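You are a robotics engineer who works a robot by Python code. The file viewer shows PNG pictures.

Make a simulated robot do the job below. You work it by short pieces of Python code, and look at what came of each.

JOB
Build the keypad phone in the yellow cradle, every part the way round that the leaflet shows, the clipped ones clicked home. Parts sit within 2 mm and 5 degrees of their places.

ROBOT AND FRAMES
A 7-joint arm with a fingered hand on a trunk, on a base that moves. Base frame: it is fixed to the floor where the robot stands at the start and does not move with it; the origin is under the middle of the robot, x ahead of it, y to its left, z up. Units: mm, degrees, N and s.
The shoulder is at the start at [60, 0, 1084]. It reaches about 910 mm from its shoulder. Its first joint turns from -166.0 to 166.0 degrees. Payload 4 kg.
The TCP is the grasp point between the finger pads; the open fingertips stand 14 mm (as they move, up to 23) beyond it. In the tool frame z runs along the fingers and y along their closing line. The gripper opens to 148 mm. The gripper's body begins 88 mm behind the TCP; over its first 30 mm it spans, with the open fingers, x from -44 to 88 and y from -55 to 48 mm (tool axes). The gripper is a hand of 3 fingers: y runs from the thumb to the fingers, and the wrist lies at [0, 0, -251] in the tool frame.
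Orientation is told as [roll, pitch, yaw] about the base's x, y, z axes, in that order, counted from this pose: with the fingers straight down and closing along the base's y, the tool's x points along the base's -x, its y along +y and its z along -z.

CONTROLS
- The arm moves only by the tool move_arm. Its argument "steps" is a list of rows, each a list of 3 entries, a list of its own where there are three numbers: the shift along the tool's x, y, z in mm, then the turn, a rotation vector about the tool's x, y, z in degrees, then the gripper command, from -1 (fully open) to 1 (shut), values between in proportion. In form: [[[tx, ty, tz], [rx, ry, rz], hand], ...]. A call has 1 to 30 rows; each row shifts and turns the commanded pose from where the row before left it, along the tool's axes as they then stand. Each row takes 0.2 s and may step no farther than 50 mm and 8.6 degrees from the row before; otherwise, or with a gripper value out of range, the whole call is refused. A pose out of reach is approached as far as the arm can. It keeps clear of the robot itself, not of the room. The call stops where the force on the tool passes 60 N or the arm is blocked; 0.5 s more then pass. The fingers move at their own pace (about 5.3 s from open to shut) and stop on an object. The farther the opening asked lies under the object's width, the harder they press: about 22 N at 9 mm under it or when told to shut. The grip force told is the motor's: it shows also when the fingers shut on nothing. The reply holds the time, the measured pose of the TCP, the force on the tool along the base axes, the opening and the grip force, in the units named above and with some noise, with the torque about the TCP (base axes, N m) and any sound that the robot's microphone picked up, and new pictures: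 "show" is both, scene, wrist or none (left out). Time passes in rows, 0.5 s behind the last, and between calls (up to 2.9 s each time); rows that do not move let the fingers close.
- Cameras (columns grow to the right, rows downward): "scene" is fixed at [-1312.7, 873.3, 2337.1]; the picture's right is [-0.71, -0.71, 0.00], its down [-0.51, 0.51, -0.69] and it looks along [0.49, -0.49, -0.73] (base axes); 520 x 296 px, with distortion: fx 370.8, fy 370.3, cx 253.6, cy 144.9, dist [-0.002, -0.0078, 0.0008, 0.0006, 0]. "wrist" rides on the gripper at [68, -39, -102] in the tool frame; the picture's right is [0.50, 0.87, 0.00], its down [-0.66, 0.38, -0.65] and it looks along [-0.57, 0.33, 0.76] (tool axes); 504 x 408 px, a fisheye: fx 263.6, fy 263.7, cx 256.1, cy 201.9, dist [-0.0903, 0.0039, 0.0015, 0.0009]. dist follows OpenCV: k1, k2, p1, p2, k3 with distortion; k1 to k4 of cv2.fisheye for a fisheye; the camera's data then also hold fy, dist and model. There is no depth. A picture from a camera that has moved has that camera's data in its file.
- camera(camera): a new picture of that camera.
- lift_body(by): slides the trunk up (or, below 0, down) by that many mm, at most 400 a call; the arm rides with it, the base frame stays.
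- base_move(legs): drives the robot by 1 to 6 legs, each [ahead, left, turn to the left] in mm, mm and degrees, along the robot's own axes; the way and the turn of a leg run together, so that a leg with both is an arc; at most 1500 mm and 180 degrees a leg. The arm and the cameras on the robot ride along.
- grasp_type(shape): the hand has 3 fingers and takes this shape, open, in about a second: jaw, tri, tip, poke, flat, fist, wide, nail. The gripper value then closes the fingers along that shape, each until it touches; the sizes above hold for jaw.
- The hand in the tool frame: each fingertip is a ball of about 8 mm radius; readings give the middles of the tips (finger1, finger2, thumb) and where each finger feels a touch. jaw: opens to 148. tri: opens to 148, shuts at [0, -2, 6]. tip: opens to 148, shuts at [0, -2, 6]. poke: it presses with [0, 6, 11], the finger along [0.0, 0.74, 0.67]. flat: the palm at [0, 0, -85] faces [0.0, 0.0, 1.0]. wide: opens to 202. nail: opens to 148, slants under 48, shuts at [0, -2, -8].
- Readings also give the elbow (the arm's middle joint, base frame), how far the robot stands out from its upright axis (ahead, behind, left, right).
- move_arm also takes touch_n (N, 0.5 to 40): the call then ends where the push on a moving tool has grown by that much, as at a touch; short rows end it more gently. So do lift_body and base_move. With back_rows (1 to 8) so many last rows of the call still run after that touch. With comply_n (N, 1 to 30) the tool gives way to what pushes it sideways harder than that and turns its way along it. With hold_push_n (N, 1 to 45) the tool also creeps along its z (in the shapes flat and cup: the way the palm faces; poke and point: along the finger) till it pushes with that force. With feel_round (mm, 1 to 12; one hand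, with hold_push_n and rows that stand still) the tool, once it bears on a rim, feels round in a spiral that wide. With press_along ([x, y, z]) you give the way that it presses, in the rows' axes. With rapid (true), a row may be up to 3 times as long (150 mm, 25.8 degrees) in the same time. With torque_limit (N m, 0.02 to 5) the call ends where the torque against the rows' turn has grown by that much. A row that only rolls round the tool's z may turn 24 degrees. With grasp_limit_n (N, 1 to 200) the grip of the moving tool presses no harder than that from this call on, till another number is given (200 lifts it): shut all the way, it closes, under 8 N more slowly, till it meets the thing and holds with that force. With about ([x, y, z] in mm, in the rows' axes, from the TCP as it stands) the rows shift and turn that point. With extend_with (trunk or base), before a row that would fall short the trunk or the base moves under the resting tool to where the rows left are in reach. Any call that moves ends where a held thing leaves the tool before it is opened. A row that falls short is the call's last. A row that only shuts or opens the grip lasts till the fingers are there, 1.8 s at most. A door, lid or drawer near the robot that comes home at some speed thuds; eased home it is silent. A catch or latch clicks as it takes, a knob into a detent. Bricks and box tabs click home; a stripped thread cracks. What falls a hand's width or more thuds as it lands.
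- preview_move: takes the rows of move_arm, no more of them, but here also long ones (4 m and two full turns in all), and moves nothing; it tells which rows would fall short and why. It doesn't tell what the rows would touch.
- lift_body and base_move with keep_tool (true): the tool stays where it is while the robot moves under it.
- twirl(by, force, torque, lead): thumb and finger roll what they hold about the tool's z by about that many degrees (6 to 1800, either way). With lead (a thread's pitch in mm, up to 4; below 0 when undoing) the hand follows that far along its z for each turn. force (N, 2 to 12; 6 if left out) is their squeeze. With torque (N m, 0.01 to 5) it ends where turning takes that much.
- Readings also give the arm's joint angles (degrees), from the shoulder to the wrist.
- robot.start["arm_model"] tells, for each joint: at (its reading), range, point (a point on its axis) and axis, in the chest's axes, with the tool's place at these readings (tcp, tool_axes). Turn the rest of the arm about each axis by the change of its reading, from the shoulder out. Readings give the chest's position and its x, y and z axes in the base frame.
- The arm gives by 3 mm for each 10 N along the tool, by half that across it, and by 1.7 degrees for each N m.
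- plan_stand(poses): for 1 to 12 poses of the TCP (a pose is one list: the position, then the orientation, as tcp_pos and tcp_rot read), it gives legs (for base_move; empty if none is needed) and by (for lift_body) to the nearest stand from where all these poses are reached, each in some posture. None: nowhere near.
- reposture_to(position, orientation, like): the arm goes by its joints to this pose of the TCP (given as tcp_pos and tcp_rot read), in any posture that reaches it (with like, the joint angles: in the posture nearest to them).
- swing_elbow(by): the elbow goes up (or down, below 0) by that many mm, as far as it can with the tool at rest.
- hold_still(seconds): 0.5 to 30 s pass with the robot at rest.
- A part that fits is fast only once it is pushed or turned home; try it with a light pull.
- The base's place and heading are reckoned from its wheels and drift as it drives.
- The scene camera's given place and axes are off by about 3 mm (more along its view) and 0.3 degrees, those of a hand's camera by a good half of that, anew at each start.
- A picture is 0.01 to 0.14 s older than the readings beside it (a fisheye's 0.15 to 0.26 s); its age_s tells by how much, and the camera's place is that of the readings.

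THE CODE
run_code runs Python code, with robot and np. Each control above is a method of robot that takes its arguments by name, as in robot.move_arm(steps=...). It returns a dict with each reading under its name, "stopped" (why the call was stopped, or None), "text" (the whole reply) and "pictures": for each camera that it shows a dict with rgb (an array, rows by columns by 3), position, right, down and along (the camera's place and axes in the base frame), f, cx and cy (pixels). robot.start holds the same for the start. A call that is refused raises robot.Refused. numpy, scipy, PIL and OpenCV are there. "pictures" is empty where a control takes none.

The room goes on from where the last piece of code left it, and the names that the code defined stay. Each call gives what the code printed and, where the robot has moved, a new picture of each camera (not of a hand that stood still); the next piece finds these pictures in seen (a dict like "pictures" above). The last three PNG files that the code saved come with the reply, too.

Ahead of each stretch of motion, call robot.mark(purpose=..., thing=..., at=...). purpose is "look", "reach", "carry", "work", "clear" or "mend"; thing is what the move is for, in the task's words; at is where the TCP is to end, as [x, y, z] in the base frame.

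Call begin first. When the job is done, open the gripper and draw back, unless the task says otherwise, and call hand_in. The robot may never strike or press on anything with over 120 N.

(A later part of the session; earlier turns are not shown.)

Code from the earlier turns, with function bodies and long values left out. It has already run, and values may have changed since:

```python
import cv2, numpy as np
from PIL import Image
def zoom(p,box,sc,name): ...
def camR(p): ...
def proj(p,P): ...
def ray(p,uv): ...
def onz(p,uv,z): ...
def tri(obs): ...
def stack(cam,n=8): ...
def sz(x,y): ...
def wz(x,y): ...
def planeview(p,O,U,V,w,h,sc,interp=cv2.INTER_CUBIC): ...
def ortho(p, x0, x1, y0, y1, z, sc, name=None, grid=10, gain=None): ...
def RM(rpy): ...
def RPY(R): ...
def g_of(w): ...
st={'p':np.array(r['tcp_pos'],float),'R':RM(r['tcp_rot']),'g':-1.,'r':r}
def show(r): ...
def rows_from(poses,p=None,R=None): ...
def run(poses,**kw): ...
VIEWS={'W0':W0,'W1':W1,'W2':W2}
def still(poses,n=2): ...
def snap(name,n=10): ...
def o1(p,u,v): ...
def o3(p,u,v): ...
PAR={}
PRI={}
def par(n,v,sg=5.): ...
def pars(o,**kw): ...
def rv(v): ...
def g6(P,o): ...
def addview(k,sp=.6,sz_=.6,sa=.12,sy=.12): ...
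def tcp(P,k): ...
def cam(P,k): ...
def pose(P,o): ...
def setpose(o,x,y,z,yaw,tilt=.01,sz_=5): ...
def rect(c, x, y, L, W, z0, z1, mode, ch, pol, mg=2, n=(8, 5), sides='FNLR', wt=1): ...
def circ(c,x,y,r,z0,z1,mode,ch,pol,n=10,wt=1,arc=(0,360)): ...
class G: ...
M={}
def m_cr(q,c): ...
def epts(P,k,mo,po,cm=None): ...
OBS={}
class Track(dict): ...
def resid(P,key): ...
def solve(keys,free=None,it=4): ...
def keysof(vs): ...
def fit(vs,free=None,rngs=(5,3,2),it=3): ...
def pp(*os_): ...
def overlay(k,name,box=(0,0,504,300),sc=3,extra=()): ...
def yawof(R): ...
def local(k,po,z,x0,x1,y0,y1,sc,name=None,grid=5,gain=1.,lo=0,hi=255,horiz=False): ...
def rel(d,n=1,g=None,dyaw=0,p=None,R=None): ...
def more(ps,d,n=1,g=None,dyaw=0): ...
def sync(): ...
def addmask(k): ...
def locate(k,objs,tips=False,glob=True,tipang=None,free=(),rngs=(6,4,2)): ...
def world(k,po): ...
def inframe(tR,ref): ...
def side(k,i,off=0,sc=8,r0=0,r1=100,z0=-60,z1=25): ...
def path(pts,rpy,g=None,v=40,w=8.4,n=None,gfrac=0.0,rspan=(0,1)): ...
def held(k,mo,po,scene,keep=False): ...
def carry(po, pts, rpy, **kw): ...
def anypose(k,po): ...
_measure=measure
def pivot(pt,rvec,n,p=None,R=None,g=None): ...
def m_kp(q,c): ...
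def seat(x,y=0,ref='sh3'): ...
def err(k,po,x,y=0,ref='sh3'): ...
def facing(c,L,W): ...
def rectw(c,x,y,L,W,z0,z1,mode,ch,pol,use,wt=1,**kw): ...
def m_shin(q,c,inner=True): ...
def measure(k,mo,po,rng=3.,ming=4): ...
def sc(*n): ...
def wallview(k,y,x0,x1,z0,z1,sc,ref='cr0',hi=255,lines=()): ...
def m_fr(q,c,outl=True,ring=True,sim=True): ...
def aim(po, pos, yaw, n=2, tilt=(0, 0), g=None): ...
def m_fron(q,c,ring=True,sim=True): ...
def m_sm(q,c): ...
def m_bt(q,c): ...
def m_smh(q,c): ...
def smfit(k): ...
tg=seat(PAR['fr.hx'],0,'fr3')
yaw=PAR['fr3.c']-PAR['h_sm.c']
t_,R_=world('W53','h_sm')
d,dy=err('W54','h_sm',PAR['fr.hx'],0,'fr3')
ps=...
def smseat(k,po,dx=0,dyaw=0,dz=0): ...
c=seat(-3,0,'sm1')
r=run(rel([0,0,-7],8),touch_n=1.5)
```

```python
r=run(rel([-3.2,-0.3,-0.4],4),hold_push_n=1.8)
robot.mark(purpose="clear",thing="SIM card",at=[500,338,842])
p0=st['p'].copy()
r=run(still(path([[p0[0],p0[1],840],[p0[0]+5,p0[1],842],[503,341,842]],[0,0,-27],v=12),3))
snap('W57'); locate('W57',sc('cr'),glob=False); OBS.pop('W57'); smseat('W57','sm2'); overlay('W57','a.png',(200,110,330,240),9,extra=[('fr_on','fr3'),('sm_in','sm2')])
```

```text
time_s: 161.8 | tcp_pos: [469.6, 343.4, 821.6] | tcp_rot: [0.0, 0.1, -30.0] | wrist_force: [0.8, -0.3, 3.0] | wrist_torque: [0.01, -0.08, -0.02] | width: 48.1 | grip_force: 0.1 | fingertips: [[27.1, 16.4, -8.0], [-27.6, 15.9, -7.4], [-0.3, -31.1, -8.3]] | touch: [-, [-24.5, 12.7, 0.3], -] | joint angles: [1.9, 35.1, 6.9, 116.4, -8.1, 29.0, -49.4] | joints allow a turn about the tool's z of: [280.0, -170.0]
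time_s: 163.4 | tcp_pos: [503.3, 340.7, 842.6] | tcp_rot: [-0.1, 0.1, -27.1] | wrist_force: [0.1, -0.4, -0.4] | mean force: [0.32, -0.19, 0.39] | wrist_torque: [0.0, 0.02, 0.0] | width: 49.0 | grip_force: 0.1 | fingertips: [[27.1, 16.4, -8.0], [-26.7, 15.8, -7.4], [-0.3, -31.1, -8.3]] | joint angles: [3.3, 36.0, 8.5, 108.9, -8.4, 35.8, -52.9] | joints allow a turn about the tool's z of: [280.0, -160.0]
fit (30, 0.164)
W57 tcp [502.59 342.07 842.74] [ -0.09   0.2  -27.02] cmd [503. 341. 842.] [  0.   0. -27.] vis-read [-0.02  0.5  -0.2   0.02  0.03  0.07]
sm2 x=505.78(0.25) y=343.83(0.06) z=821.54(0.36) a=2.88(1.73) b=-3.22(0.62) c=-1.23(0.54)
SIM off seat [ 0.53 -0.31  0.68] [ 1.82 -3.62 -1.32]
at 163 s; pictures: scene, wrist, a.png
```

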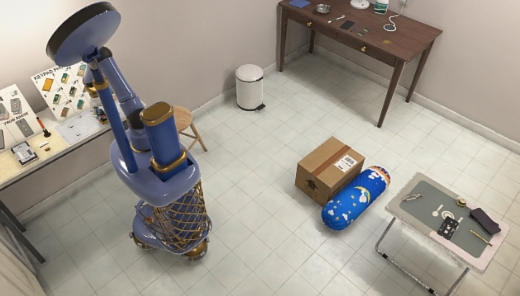

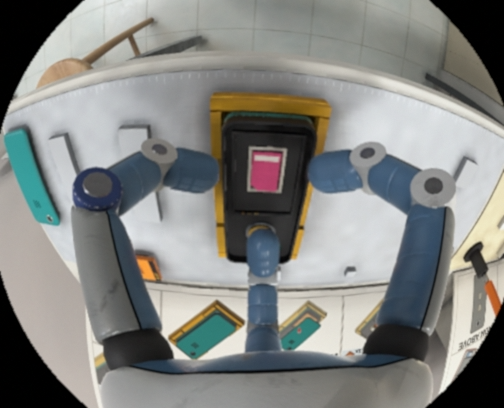

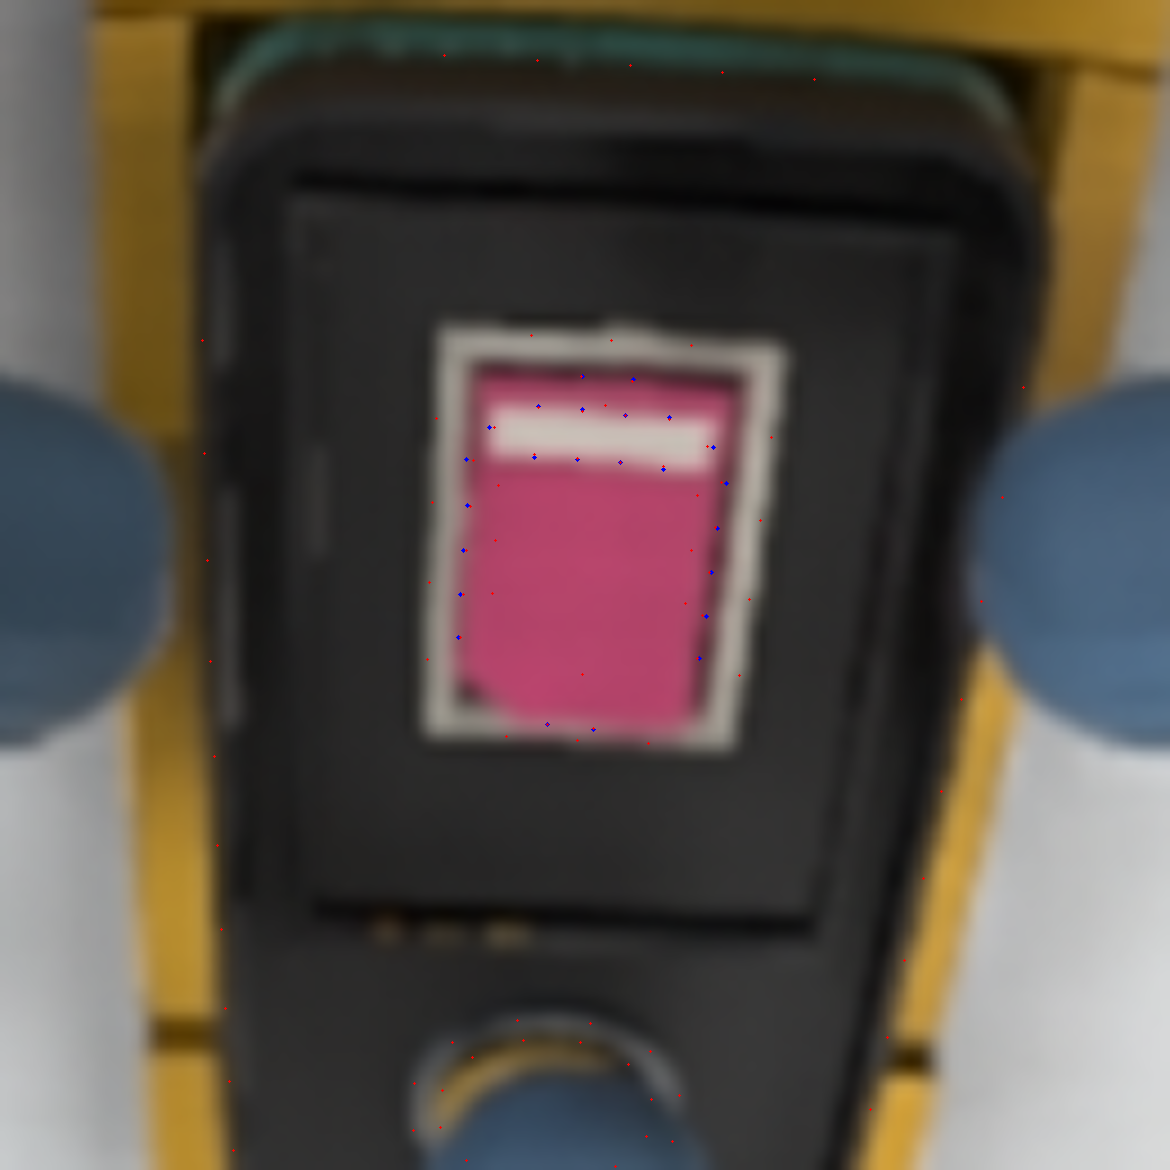

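```python
def refr(k,po,prev):
    t,R=pose(PAR,prev); setpose(po,t[0],t[1],t[2],PAR[prev+'.c'],sz_=.01); PAR[po+'.a']=PAR[prev+'.a']; PAR[po+'.b']=PAR[prev+'.b']; PRI[po+'.a']=(PAR[po+'.a'],.01); PRI[po+'.b']=(PAR[po+'.b'],.01); PRI[po+'.c']=(PAR[po+'.c'],.3)
    key=(k,'fr_hold',po)
    for rg in(3,2): _measure(*key,rng=rg); solve([key],{po})
    pp(po,prev)
M['fr_hold']=lambda q,c: m_fron(q,c,False,False)+rect(c,q.hx,0,q.hL,q.hW,q.fz,q.hz,'top','L',-1,mg=2,n=(5,4))
refr('W57','fr4','fr3'); print(inframe(pose(PAR,'sm2'),'fr4')[0]-[PAR['fr.hx'],0,PAR['fr.fz']])
e=seat(PAR['fr.hx']+14.0,1.0,'fr4'); print('rim',e,seat(12.5,0,'sm2'))
robot.mark(purpose="mend",thing="SIM card",at=[float(e[0])-41,float(e[1]),830])
r=run(still(path([[e[0]-34,e[1],842],[e[0]-36.3,e[1],833.5]],[0,0,-30],g=g_of(60),v=8),3))
snap('W58'); locate('W58',sc('cr'),glob=False); OBS.pop('W58'); print('finger2',st['t']+st['Rt']@np.array(r['fingertips'][1]),e); zoom(VIEWS['W58'],(180,130,350,300),7,'a.png')
```

```text
fr4 x=528.54(0.06) y=344.31(0.10) z=818.05(0.01) a=1.06(0.01) b=0.38(0.01) c=0.00(0.22)
fr3 x=528.75(0.18) y=344.23(0.17) z=818.05(0.30) a=1.06(0.38) b=0.38(0.14) c=0.07(0.09)
[ 0.75 -0.41  0.69]
rim [519.01 345.31 818.05] [518.28 343.57 821.54]
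time_s: 164.9 | tcp_pos: [482.8, 343.9, 833.8] | tcp_rot: [0.0, 0.0, -29.7] | wrist_force: [0.0, 0.1, 0.2] | mean force: [0.14, -0.49, -0.12] | wrist_torque: [-0.01, -0.01, -0.03] | width: 60.4 | grip_force: 0.1 | fingertips: [[32.9, 19.4, -0.9], [-32.7, 19.6, -1.6], [-0.1, -38.0, -2.3]] | joint angles: [2.2, 34.9, 7.5, 113.5, -8.1, 32.1, -49.8] | joints allow a turn about the tool's z of: [280.0, -170.0]
fit (32, 0.134)
W58 tcp [482.81 345.08 833.61] [ -0.01  -0.03 -29.79] cmd [482.71 345.31 833.5 ] [  0.   0. -30.] vis-read [ 0.14  0.55  0.05 -0.   -0.02 -0.04]
finger2 [520.93 345.85 835.22] [519.01 345.31 818.05]
at 165 s; pictures: scene, wrist, a.png
```

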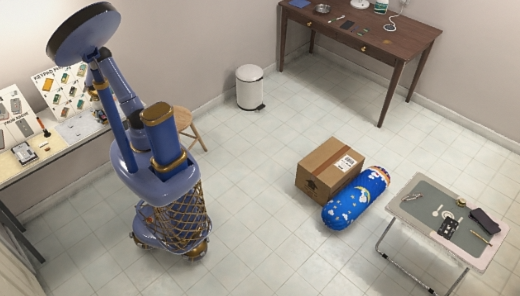

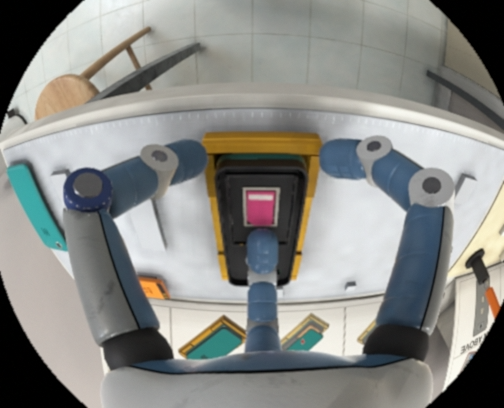

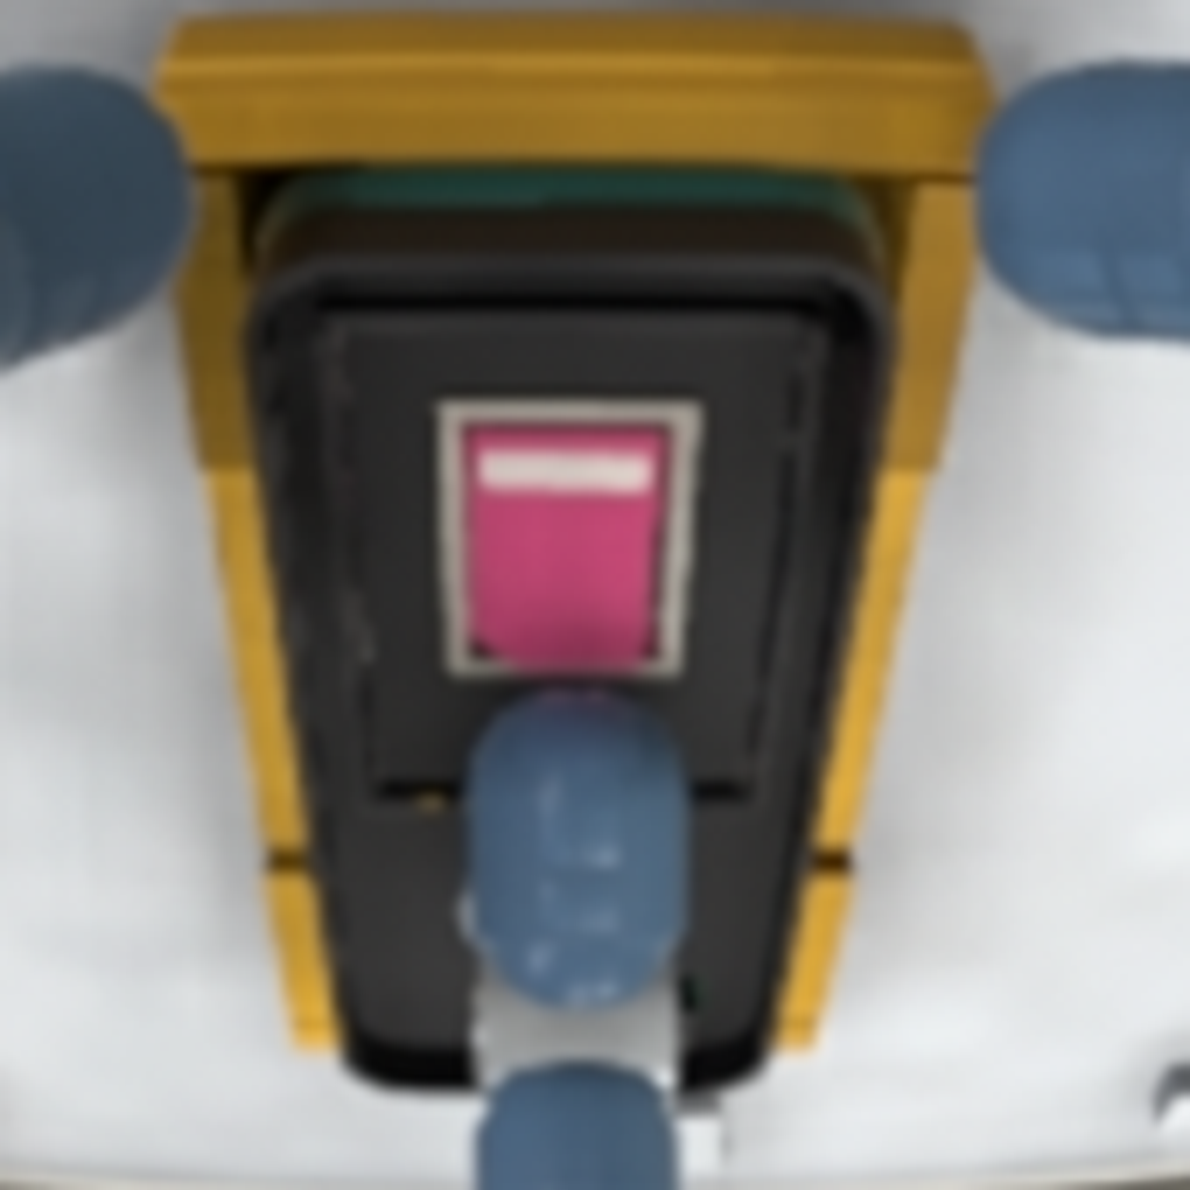

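```python
ps=rel([-0.2,-1.2,-2],2); ps=more(ps,[0,0,-5],6)
r=run(ps,touch_n=1.5)
r=run(rel([-6,0.5,-0.3],6),hold_push_n=1.5)
robot.mark(purpose="clear",thing="SIM card",at=[490,342,846])
p0=st['p'].copy()
r=run(still(path([[p0[0],p0[1],843],[490,343,845]],[0,0,-28],v=9),3))
snap('W59'); locate('W59',sc('cr'),glob=False); OBS.pop('W59'); smseat('W59','sm3'); refr('W59','fr4','fr3'); print(inframe(pose(PAR,'sm3'),'fr4')[0]-[PAR['fr.hx'],0,PAR['fr.fz']]); zoom(VIEWS['W59'],(200,120,330,250),9,'a.png')
```

```text
time_s: 166.4 | tcp_pos: [483.1, 343.1, 829.7] | tcp_rot: [0.0, 0.0, -29.7] | wrist_force: [-0.8, -0.6, -0.1] | wrist_torque: [0.0, -0.02, 0.07] | width: 59.8 | grip_force: 0.1 | fingertips: [[32.9, 19.4, -0.9], [-32.7, 19.6, -1.6], [-0.1, -38.0, -2.3]] | touch: [-, [-31.0, 17.6, 7.5], -] | joint angles: [2.4, 35.3, 7.4, 113.6, -8.2, 31.6, -49.9] | joints allow a turn about the tool's z of: [280.0, -170.0] | stopped in row 5: the force on the tool changed by as much as was asked; the commanded pose now lies on the row's line, as far along as the tool got
time_s: 168.1 | tcp_pos: [477.5, 344.1, 828.3] | tcp_rot: [0.2, -0.2, -29.8] | wrist_force: [0.6, -0.7, 3.8] | wrist_torque: [-0.03, -0.15, 0.03] | width: 59.8 | grip_force: 0.1 | fingertips: [[32.9, 19.4, -0.9], [-32.7, 19.6, -1.6], [-0.1, -38.0, -2.3]] | touch: [-, [-31.0, 18.1, 8.6], -] | joint angles: [2.3, 34.7, 7.4, 115.0, -8.3, 30.5, -49.7] | joints allow a turn about the tool's z of: [280.0, -170.0]
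time_s: 169.4 | tcp_pos: [488.6, 341.7, 845.5] | tcp_rot: [-0.3, 0.0, -27.9] | wrist_force: [-0.7, 0.6, -0.2] | mean force: [-0.04, 0.38, -0.02] | wrist_torque: [-0.01, -0.03, 0.01] | width: 60.3 | grip_force: 0.0 | fingertips: [[32.9, 19.4, -0.9], [-31.5, 19.8, -1.5], [-0.1, -38.0, -2.3]] | joint angles: [3.0, 34.1, 8.2, 111.9, -8.5, 34.8, -51.6] | joints allow a turn about the tool's z of: [280.0, -160.0]
fit (34, 0.162)
W59 tcp [489.08 342.08 845.73] [ -0.37   0.03 -27.87] cmd [490. 343. 845.] [  0.   0. -28.] vis-read [ 0.59 -0.2  -0.13  0.04  0.03  0.08]
sm3 x=504.33(0.28) y=344.00(0.06) z=821.22(0.36) a=0.24(1.56) b=-0.60(0.55) c=-0.68(0.49)
SIM off seat [-0.92 -0.15  0.35] [-0.82 -0.99 -0.74]
fr4 x=528.54(0.07) y=344.21(0.11) z=818.05(0.01) a=1.06(0.01) b=0.38(0.01) c=-0.07(0.23)
fr3 x=528.75(0.18) y=344.23(0.17) z=818.05(0.30) a=1.06(0.38) b=0.38(0.14) c=0.07(0.09)
[-0.7  -0.19  0.35]
at 169 s; pictures: scene, wrist, a.png
```

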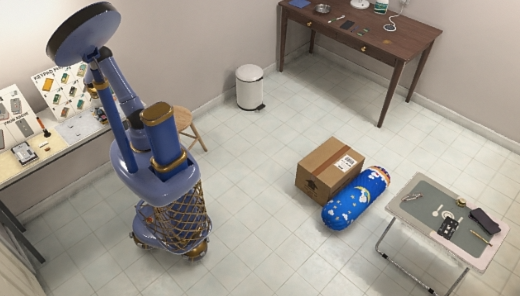

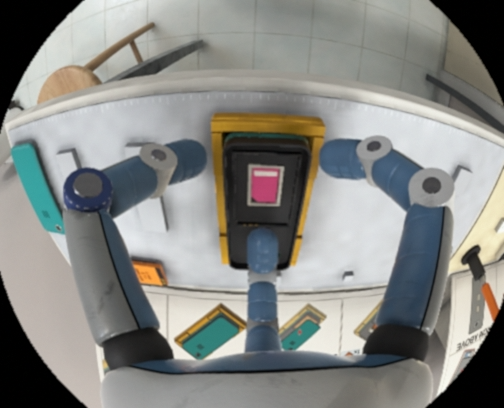

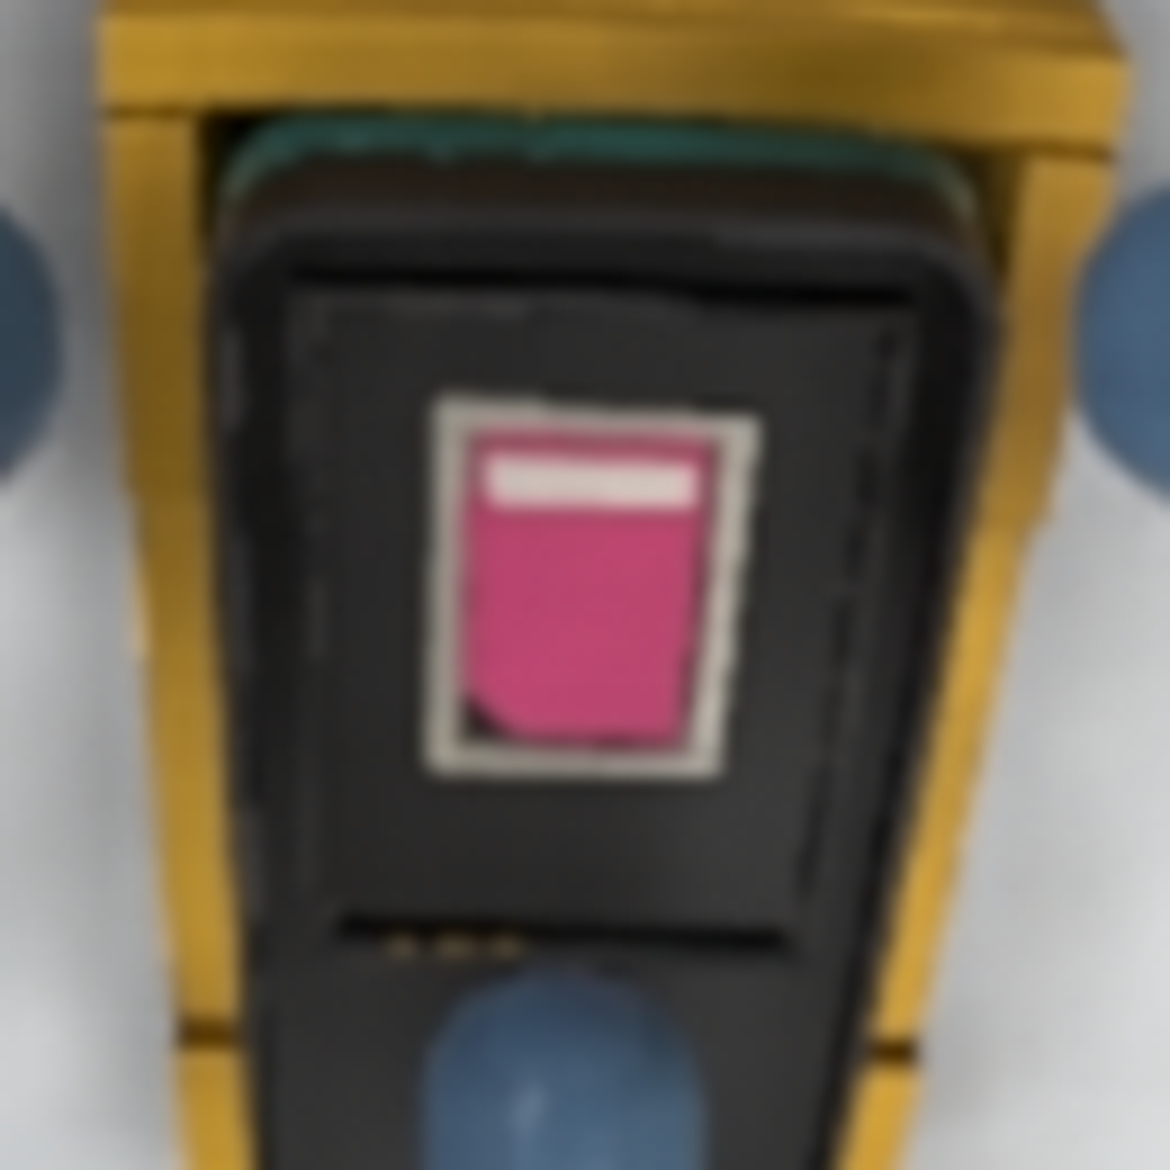

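```python
M['fr_on2']=lambda q,c: m_fron(q,c,False,False)
tg=seat(-6.0,0,'bt0'); yaw=PAR['bt0.c']-90; print(tg,yaw)
robot.mark(purpose="reach",thing="battery",at=[float(tg[0]),float(tg[1]),818])
r=run(path([[500,333,860],[515,320,864]],[0,0,-22],v=14))
r=robot.grasp_type(shape='jaw'); show(r); st['g']=-1
r=run(still(path([[575,265,872],[tg[0]-4,tg[1],865],[tg[0],tg[1],835]],[0,0,yaw],g=g_of(49),n=17),3))
snap('W60'); locate('W60',[('cv','cv0'),('bt','bt0'),('cr','cr0')]); pp('bt','bt0'); overlay('W60','a.png',(150,60,450,300),5)
```

```text
[627.13 217.55 809.4 ] -0.20317229624195932
time_s: 170.6 | tcp_pos: [514.3, 320.6, 865.0] | tcp_rot: [0.3, 0.4, -22.1] | wrist_force: [0.9, 0.8, -0.4] | wrist_torque: [0.0, -0.01, -0.02] | width: 60.3 | grip_force: 0.1 | fingertips: [[32.9, 19.4, -0.9], [-31.5, 19.8, -1.5], [-0.1, -38.0, -2.3]] | joint angles: [7.9, 34.9, 10.6, 105.8, -8.9, 40.3, -60.5] | joints allow a turn about the tool's z of: [290.0, -150.0]
time_s: 171.5 | tcp_pos: [514.3, 320.6, 864.9] | tcp_rot: [0.3, 0.3, -22.2] | wrist_force: [0.0, 0.0, 0.3] | wrist_torque: [0.02, 0.03, 0.03] | width: 137.7 | grip_force: 0.1 | fingertips: [[69.5, 40.3, 6.0], [-69.3, 39.9, 6.0], [-0.4, -79.3, 6.6]] | joint angles: [7.8, 34.9, 10.5, 105.8, -8.9, 40.2, -60.4]
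time_s: 175.7 | tcp_pos: [626.1, 216.2, 832.6] | tcp_rot: [0.3, 0.4, -0.5] | wrist_force: [-0.1, -0.3, 0.4] | mean force: [-0.02, 0.01, -0.25] | wrist_torque: [0.0, 0.02, -0.01] | width: 49.7 | grip_force: 0.2 | fingertips: [[27.7, 16.0, 5.1], [-27.5, 15.8, 6.1], [-0.1, -32.1, 6.1]] | joint angles: [18.3, 55.6, 14.7, 72.1, -14.7, 54.4, -91.0] | joints allow a turn about the tool's z of: [300.0, -100.0]
fit (48, 0.155)
fit (5101, 0.102)
W60 tcp [626.46 216.27 832.99] [ 0.32  0.41 -0.68] cmd [627.13 217.55 835.  ] [ 0.   0.  -0.2] vis-read [ 0.76 -0.31 -0.03  0.06  0.08 -0.16]
bt L=52.64(0.16) W=33.60(0.11) H=3.73(0.11) e=5.72(0.14)
bt0 x=626.75(0.25) y=223.84(0.25) z=809.73(0.24) a=-0.00(0.01) b=-0.00(0.01) c=89.80(0.16)
at 176 s; pictures: scene, wrist, a.png
```

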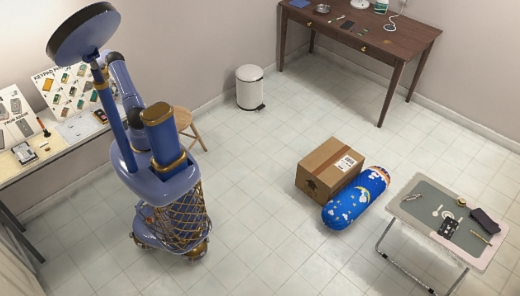

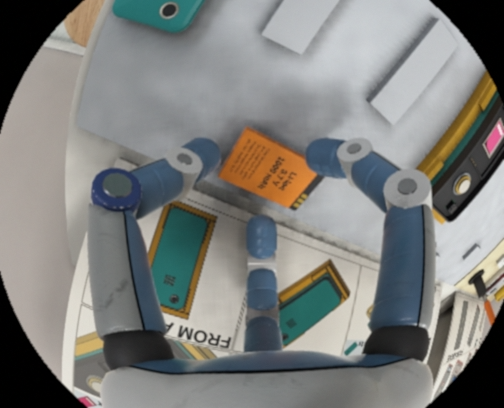

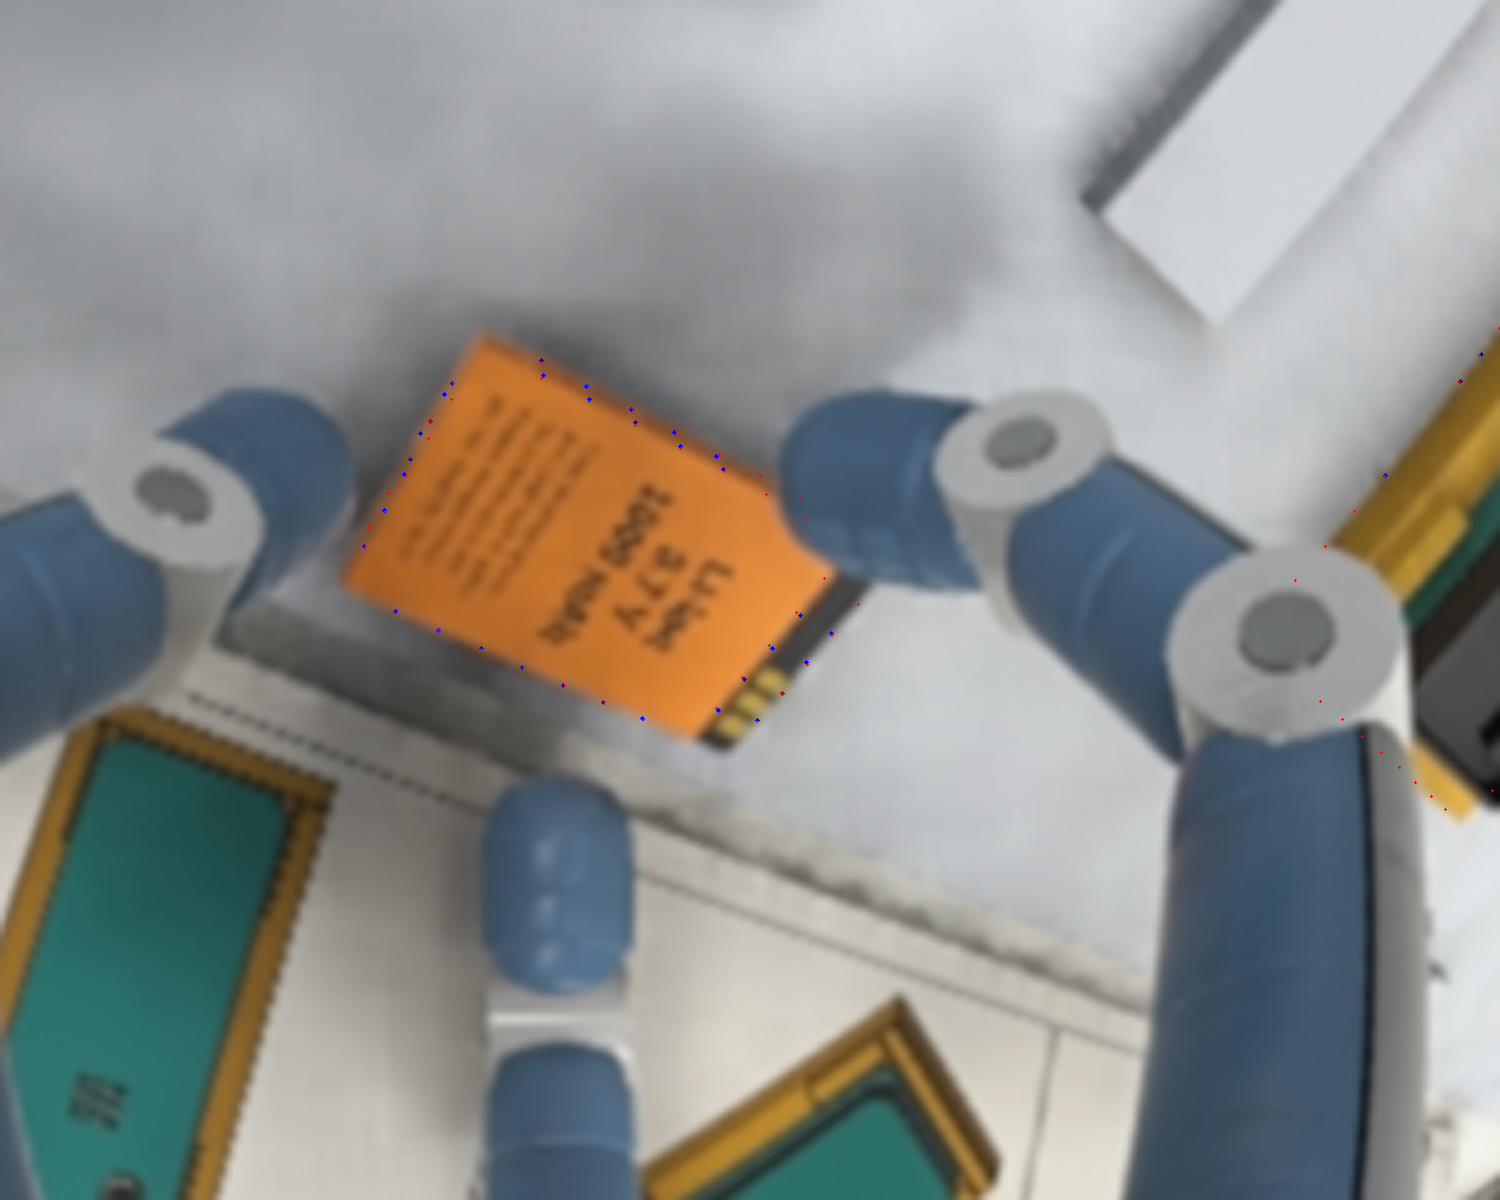

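```python
snap('W61')
zoom(VIEWS['W61'],(0,0,504,408),2,'a.png')
r=robot.camera(camera='scene'); Image.fromarray(cv2.resize(r['pictures']['scene']['rgb'],None,fx=2,fy=2,interpolation=cv2.INTER_CUBIC)).save('b.png')
print(list(VIEWS.keys()))
print({k:PAR[k] for k in PAR if k[:3] in('bt0','cv0','fr3','fr4')})
print(M['bt'], M['cv'])
import glob; print(sorted(glob.glob('*.png')))
```

```text
['W0', 'W1', 'W2', 'W3', 'W4', 'W5', 'W6', 'W7', 'W8', 'W9', 'W10', 'W11', 'W12', 'W13', 'W14', 'W15', 'W16', 'W17', 'W18', 'W19', 'W20', 'W21', 'W22', 'W23', 'W24', 'W25', 'W26', 'W27', 'W28', 'W29', 'W30', 'W31', 'W32', 'W33', 'W34', 'W35', 'W36', 'W37', 'W38', 'W39', 'W40', 'W41', 'W42', 'W43', 'W44', 'W45', 'W46', 'W47', 'W48', 'W49', 'W50', 'W51', 'W52', 'W53', 'W54', 'W55', 'W56', 'W57', 'W58', 'W59', 'W60', 'W61']
{'cv0.x': np.float64(522.9883179902689), 'cv0.y': np.float64(124.69392041495733), 'cv0.z': np.float64(809.648258618157), 'cv0.a': np.float64(-0.00016835246044918912), 'cv0.b': np.float64(0.0030103920646680697), 'cv0.c': np.float64(-1.0737697527303054), 'bt0.x': np.float64(626.7469346361636), 'bt0.y': np.float64(223.84284366998722), 'bt0.z': np.float64(809.7258900156204), 'bt0.a': np.float64(-0.0017111808916326907), 'bt0.b': np.float64(-0.0016930326167886114), 'bt0.c': np.float64(89.80286975576891), 'fr3.x': np.float64(528.6919969606146), 'fr3.y': np.float64(344.208612499536), 'fr3.z': np.float64(817.8546827090329), 'fr3.a': np.float64(1.0959049346558067), 'fr3.b': np.float64(0.36831077908112175), 'fr3.c': np.float64(0.0673640361562318), 'fr4.x': np.float64(528.5355749926259), 'fr4.y': np.float64(344.2145658967946), 'fr4.z': np.float64(818.0509955101215), 'fr4.a': np.float64(1.0625578566241185), 'fr4.b': np.float64(0.37831253570443596), 'fr4.c': np.float64(-0.0715866114424538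)}
<function m_bt at 0x7fb283ae3240> <function <lambda> at 0x7fb283ae0f40>
['a.png', 'b.png', 'c.png']
at 176 s; pictures: a.png, b.png
```

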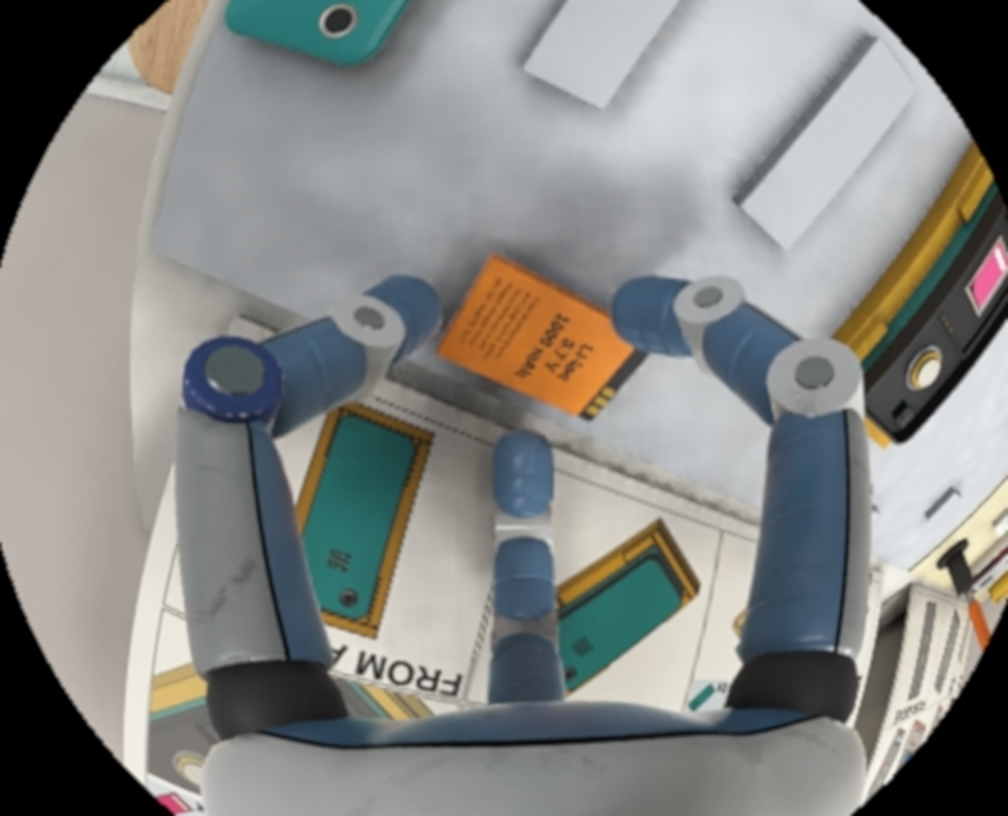

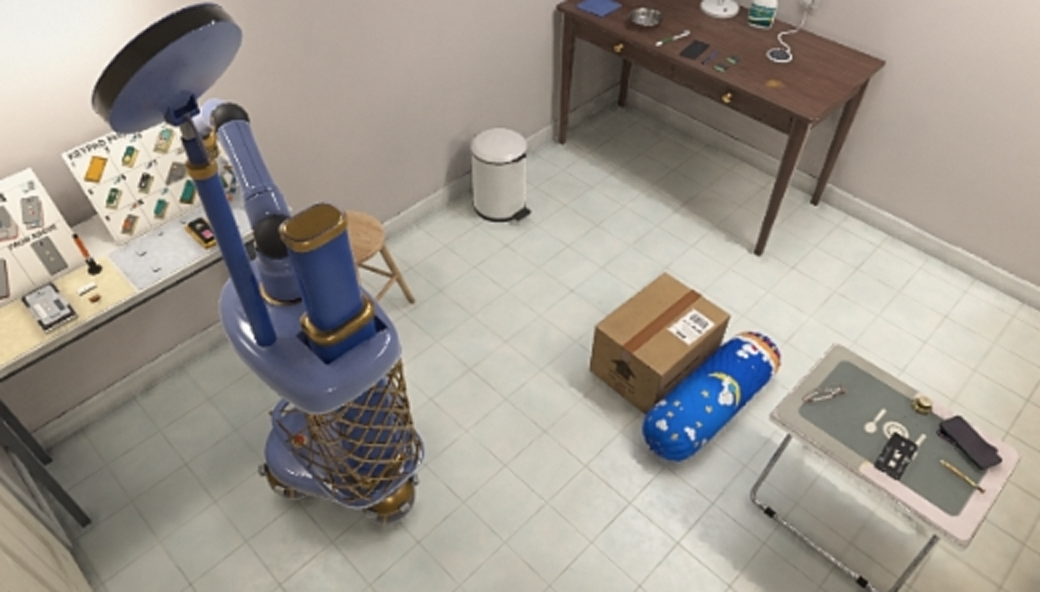

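```python
for k in ['W45','W46','W52','W53','W57','W58','W59']:
    print(k, tcp(PAR,k)[0] if k+'.x' in PAR or any(a.startswith(k+'.') for a in PAR) else None, VIEWS[k]['r']['opening'] if 'opening' in VIEWS[k]['r'] else '')
ims=[local(k,'fr3',6,-60,60,-30,30,7,None,lo=0,hi=130) for k in ['W45','W59']]
print([i.shape for i in ims])
Image.fromarray(np.concatenate(ims,1 if ims[0].shape[0]>ims[0].shape[1] else 0)).save('a.png')
zoom(VIEWS['W59'],(100,0,420,260),3,'b.png')
```

```text
W45 [555.62 344.69 840.39] 
W46 [555.44 344.21 823.84] 
W52 [509.9  344.24 838.06] 
W53 [513.48 344.35 825.25] 
W57 [502.59 342.07 842.74] 
W58 [482.81 345.08 833.61] 
W59 [489.08 342.08 845.73] 
[(840, 420, 3), (840, 420, 3)]
at 176 s; pictures: a.png, b.png
```

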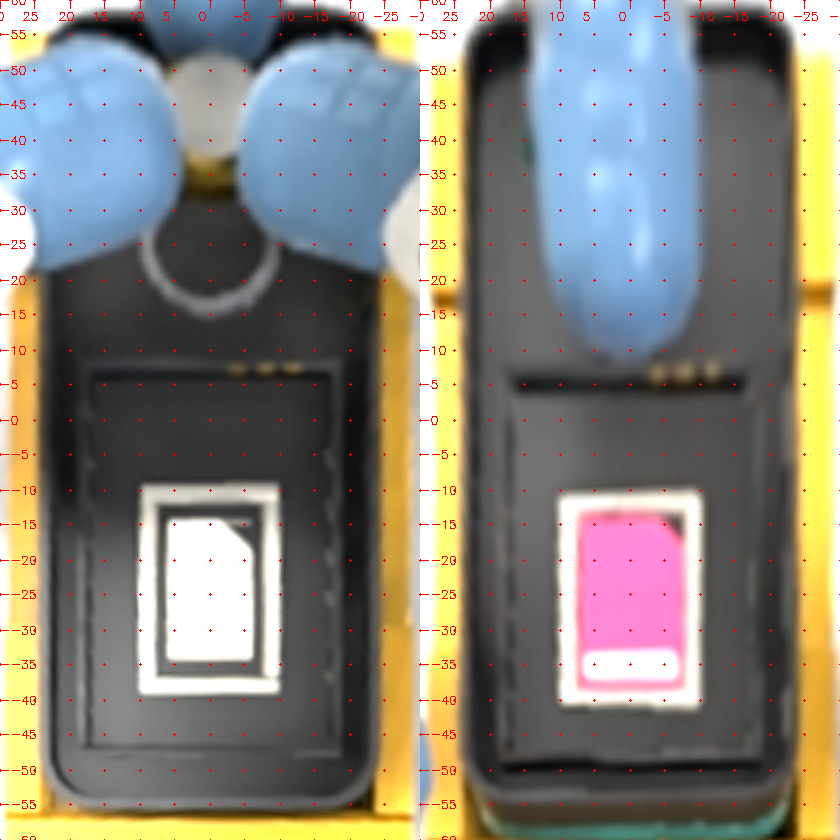

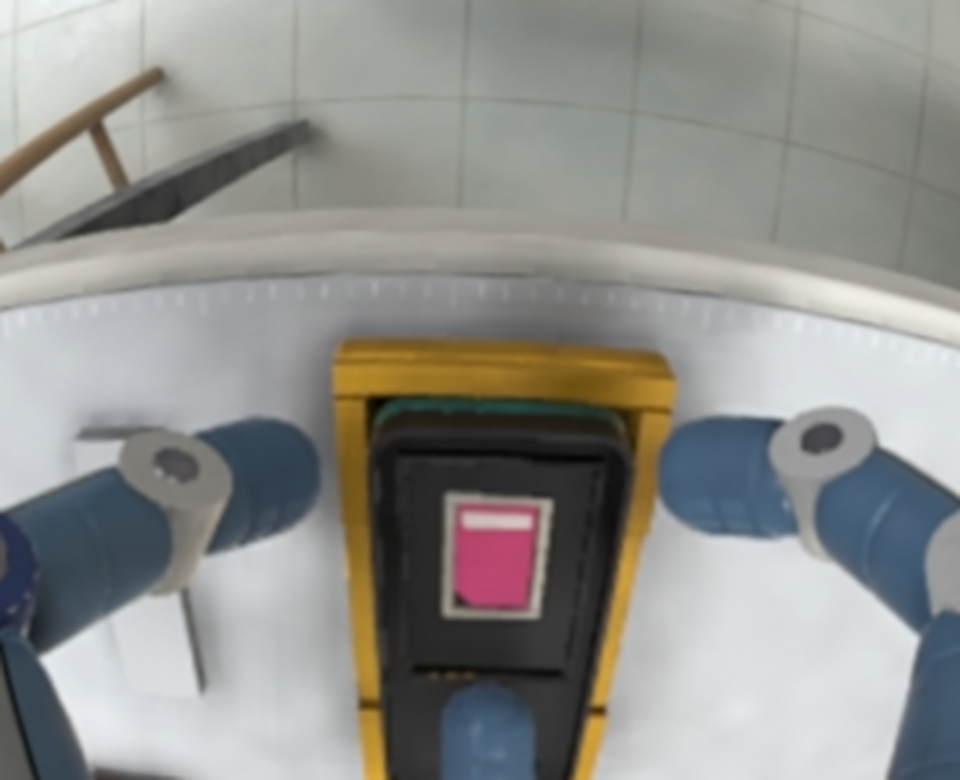

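```python
tg=seat(-6.0,0,'bt0'); yaw=PAR['bt0.c']-90
print(tg,yaw)
robot.mark(purpose='reach',thing='battery',at=[float(tg[0]),float(tg[1]),818.5])
ps=path([[tg[0],tg[1],828],[tg[0],tg[1],819.0]],[0,0,yaw],n=4)
r=run(still(ps,2),touch_n=2)
snap('W62'); locate('W62',[('bt','bt0')],glob=False)
overlay('W62','a.png',(130,80,400,280),4)
```

```text
[626.73 217.84 809.73] -0.19713024423109005
time_s: 177.1 | tcp_pos: [627.6, 218.6, 821.0] | tcp_rot: [0.0, 0.1, 0.0] | wrist_force: [-0.1, 0.2, 0.3] | mean force: [-0.33, 0.22, 0.26] | wrist_torque: [-0.02, -0.02, 0.01] | width: 49.7 | grip_force: 0.0 | fingertips: [[27.7, 16.0, 5.1], [-27.5, 15.8, 6.1], [-0.1, -32.1, 6.1]] | joint angles: [17.9, 56.7, 14.4, 72.6, -15.2, 52.5, -90.9] | joints allow a turn about the tool's z of: [300.0, -100.0]
fit (34, 0.153)
W62 tcp [627.47 218.15 819.43] [-0.1   0.07 -0.02] cmd [626.73 217.84 819.  ] [ 0.   0.  -0.2] vis-read [ 0.68 -0.79 -0.98 -0.02  0.03 -0.  ]
at 177 s; pictures: scene, wrist, a.png
```

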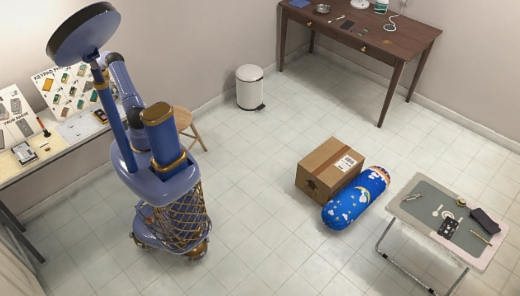

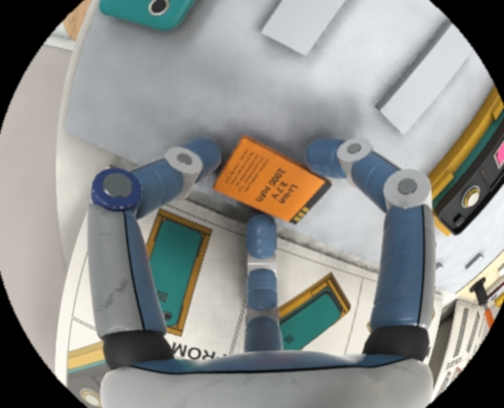

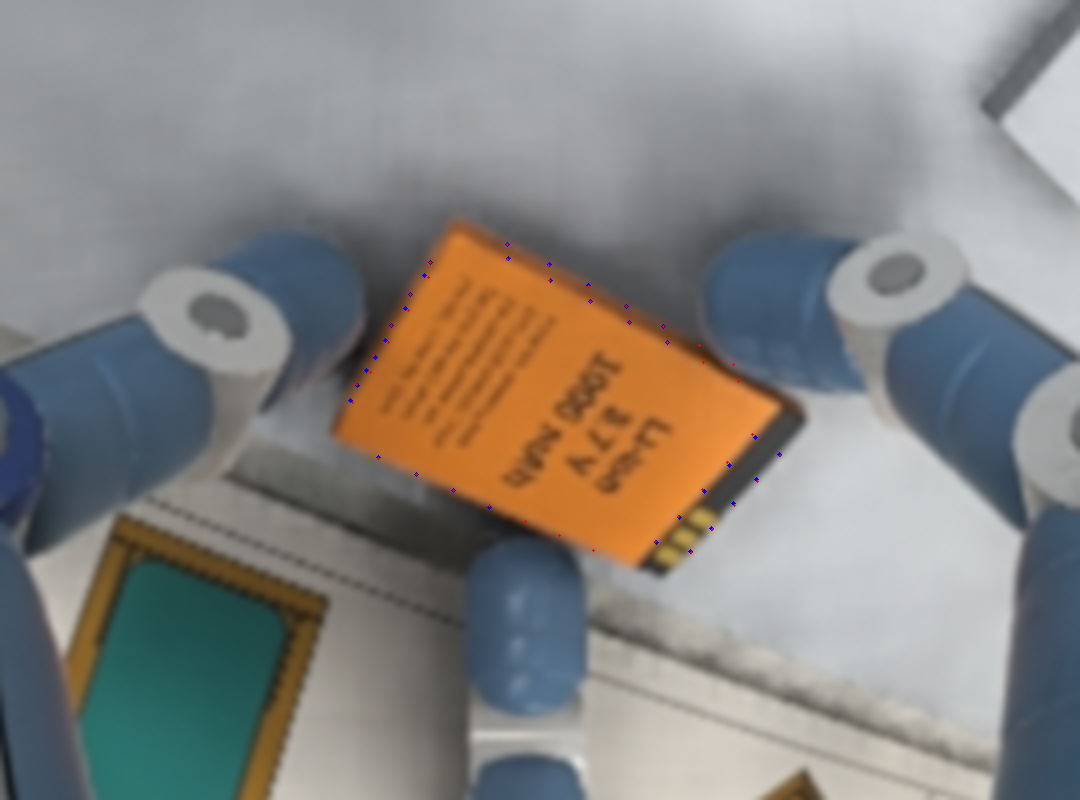

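```python
print({k:PAR[k] for k in PAR if k.startswith('bt.')})
ps=rel([tg[0]-st['p'][0],tg[1]-st['p'][1],817.9-st['p'][2]],2)
ps=more(ps,[0,0,0],1,g=g_of(33))
r=run(still(ps,4),grasp_limit_n=4)
snap('W63'); 
setpose('h_bt',0,6,-8.5,90,tilt=3)
zoom(VIEWS['W63'],(130,80,400,280),4,'a.png')
print(r['text'])
```

```text
{'bt.L': np.float64(52.639364231828765), 'bt.W': np.float64(33.60408687999849), 'bt.H': np.float64(3.731388704189681), 'bt.e': np.float64(5.721253253274525)}
time_s: 179.4 | tcp_pos: [626.1, 220.4, 819.4] | tcp_rot: [0.0, 0.1, 0.0] | wrist_force: [-0.6, -0.5, 0.2] | mean force: [0.09, -0.2, -0.04] | wrist_torque: [0.01, 0.0, 0.02] | width: 38.2 | grip_force: 3.8 | fingertips: [[23.6, 12.4, 6.4], [-22.7, 12.6, 4.8], [-0.1, -24.8, 5.2]] | touch: [[17.5, 14.6, 4.1], [-16.3, 13.3, 6.1], [0.0, -18.9, 4.7]] | joint angles: [17.9, 56.6, 14.4, 73.0, -15.3, 52.2, -90.8] | joints allow a turn about the tool's z of: [300.0, -100.0]
time_s: 179.4
tcp_pos: [626.1, 220.4, 819.4]
tcp_rot: [0.0, 0.1, 0.0]
wrist_force: [-0.6, -0.5, 0.2]
mean force: [0.09, -0.2, -0.04]
wrist_torque: [0.01, 0.0, 0.02]
width: 38.2
grip_force: 3.8
shape: jaw
fingertips: [[23.6, 12.4, 6.4], [-22.7, 12.6, 4.8], [-0.1, -24.8, 5.2]]
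touch: [[17.5, 14.6, 4.1], [-16.3, 13.3, 6.1], [0.0, -18.9, 4.7]]
joint angles: [17.9, 56.6, 14.4, 73.0, -15.3, 52.2, -90.8]
elbow: [352.3, 232.8, 1241.3]
joints allow a turn about the tool's z of: [300.0, -100.0]
trunk travel left (down, up): [-519.0, 71.0]
robot x, y, heading: [3.7, 313.3, -0.2]
stands out: [689.0, 285.0, 339.0, 282.0]
chest position: [1.3, 317.3, 1082.5]
chest axes: [[1.0, -0.0048, -0.0001], [0.0048, 1.0, 0.0], [0.0001, 0.0, 1.0]]
at 179 s; pictures: scene, wrist, a.png
```

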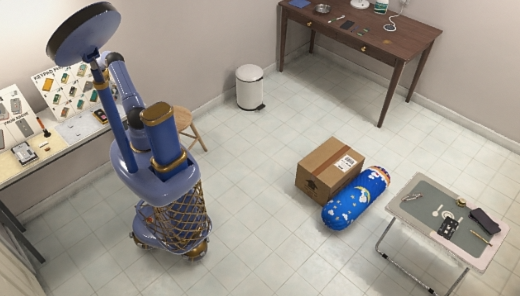

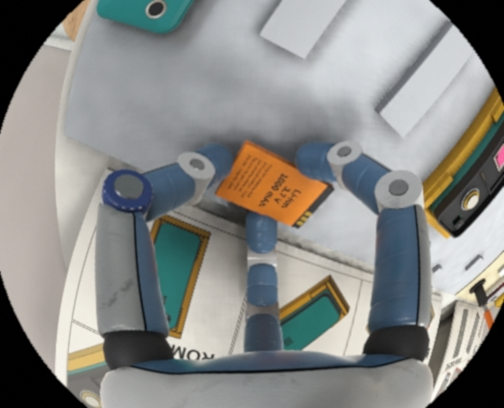

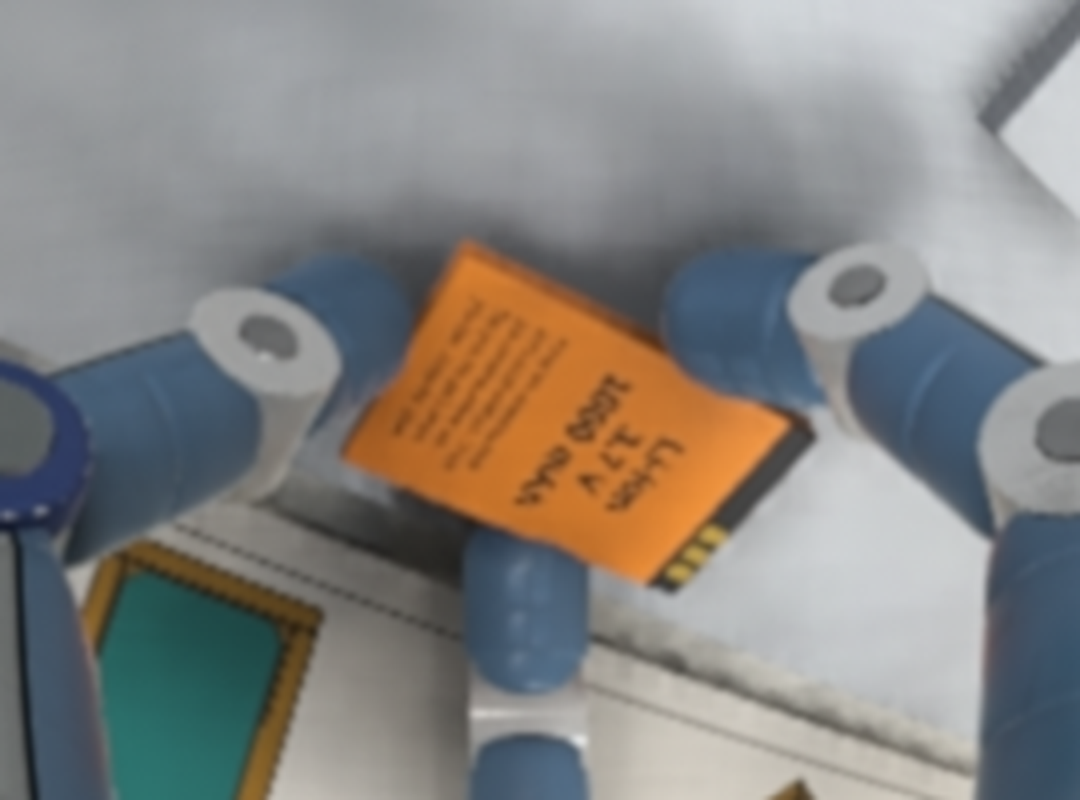

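```python
setpose('h_bt',0,6.3,-6.5,90,tilt=3)
held('W63','bt','h_bt',sc('cv'))
overlay('W63','a.png',(80,0,400,280),3,extra=[('bt','h_bt'),('cv','cv0')])
robot.mark(purpose='carry',thing='battery',at=[500,344,843])
ps=rel([0,0,2],1); ps=more(ps,[-1,0,4],1); ps=more(ps,[-3,1,8],1)
r=run(still(ps,2))
snap('W64'); held('W64','bt','h_bt',sc('cv'))
overlay('W64','b.png',(80,0,400,280),3,extra=[('bt','h_bt'),('cv','cv0')])
```

```text
fit (24, 0.173)
W63 tcp [625.39 219.41 818.75] [-0.09  0.02  0.01] cmd [626.73 217.84 817.9 ] [-0.1   0.07 -0.02] vis-read [-0.41  0.01 -0.08 -0.   -0.    0.  ]
h_bt x=-0.58(0.45) y=7.37(0.23) z=-6.88(0.49) a=0.01(0.71) b=1.64(0.64) c=90.02(0.50)
world [624.8  226.77 811.85] [ 0.02  1.73 90.03]
time_s: 180.7 | tcp_pos: [622.7, 219.3, 833.1] | tcp_rot: [0.0, 0.1, 0.0] | wrist_force: [0.8, 0.5, -0.4] | mean force: [-0.12, -0.14, -0.2] | wrist_torque: [0.01, -0.02, 0.0] | width: 38.2 | grip_force: 4.1 | fingertips: [[23.7, 14.4, 6.3], [-22.7, 12.6, 4.8], [-0.1, -24.8, 5.2]] | touch: [[17.0, 14.9, 5.1], [-16.9, 13.3, 6.3], [0.0, -18.7, 5.7]] | joint angles: [18.2, 54.5, 14.7, 74.6, -15.0, 52.8, -90.8] | joints allow a turn about the tool's z of: [300.0, -100.0]
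fit (24, 0.139)
W64 tcp [621.   219.95 832.9 ] [-0.04 -0.01 -0.01] cmd [621.39 220.41 832.75] [-0.09  0.02  0.01] vis-read [-0.86  0.06 -0.19  0.01  0.01 -0.03]
h_bt x=0.82(0.63) y=9.67(0.71) z=-9.30(0.85) a=-1.91(0.92) b=4.14(0.85) c=88.65(0.66)
world [621.82 229.61 823.59] [-1.93  4.18 88.57]
at 181 s; pictures: scene, wrist, a.png, b.png
```

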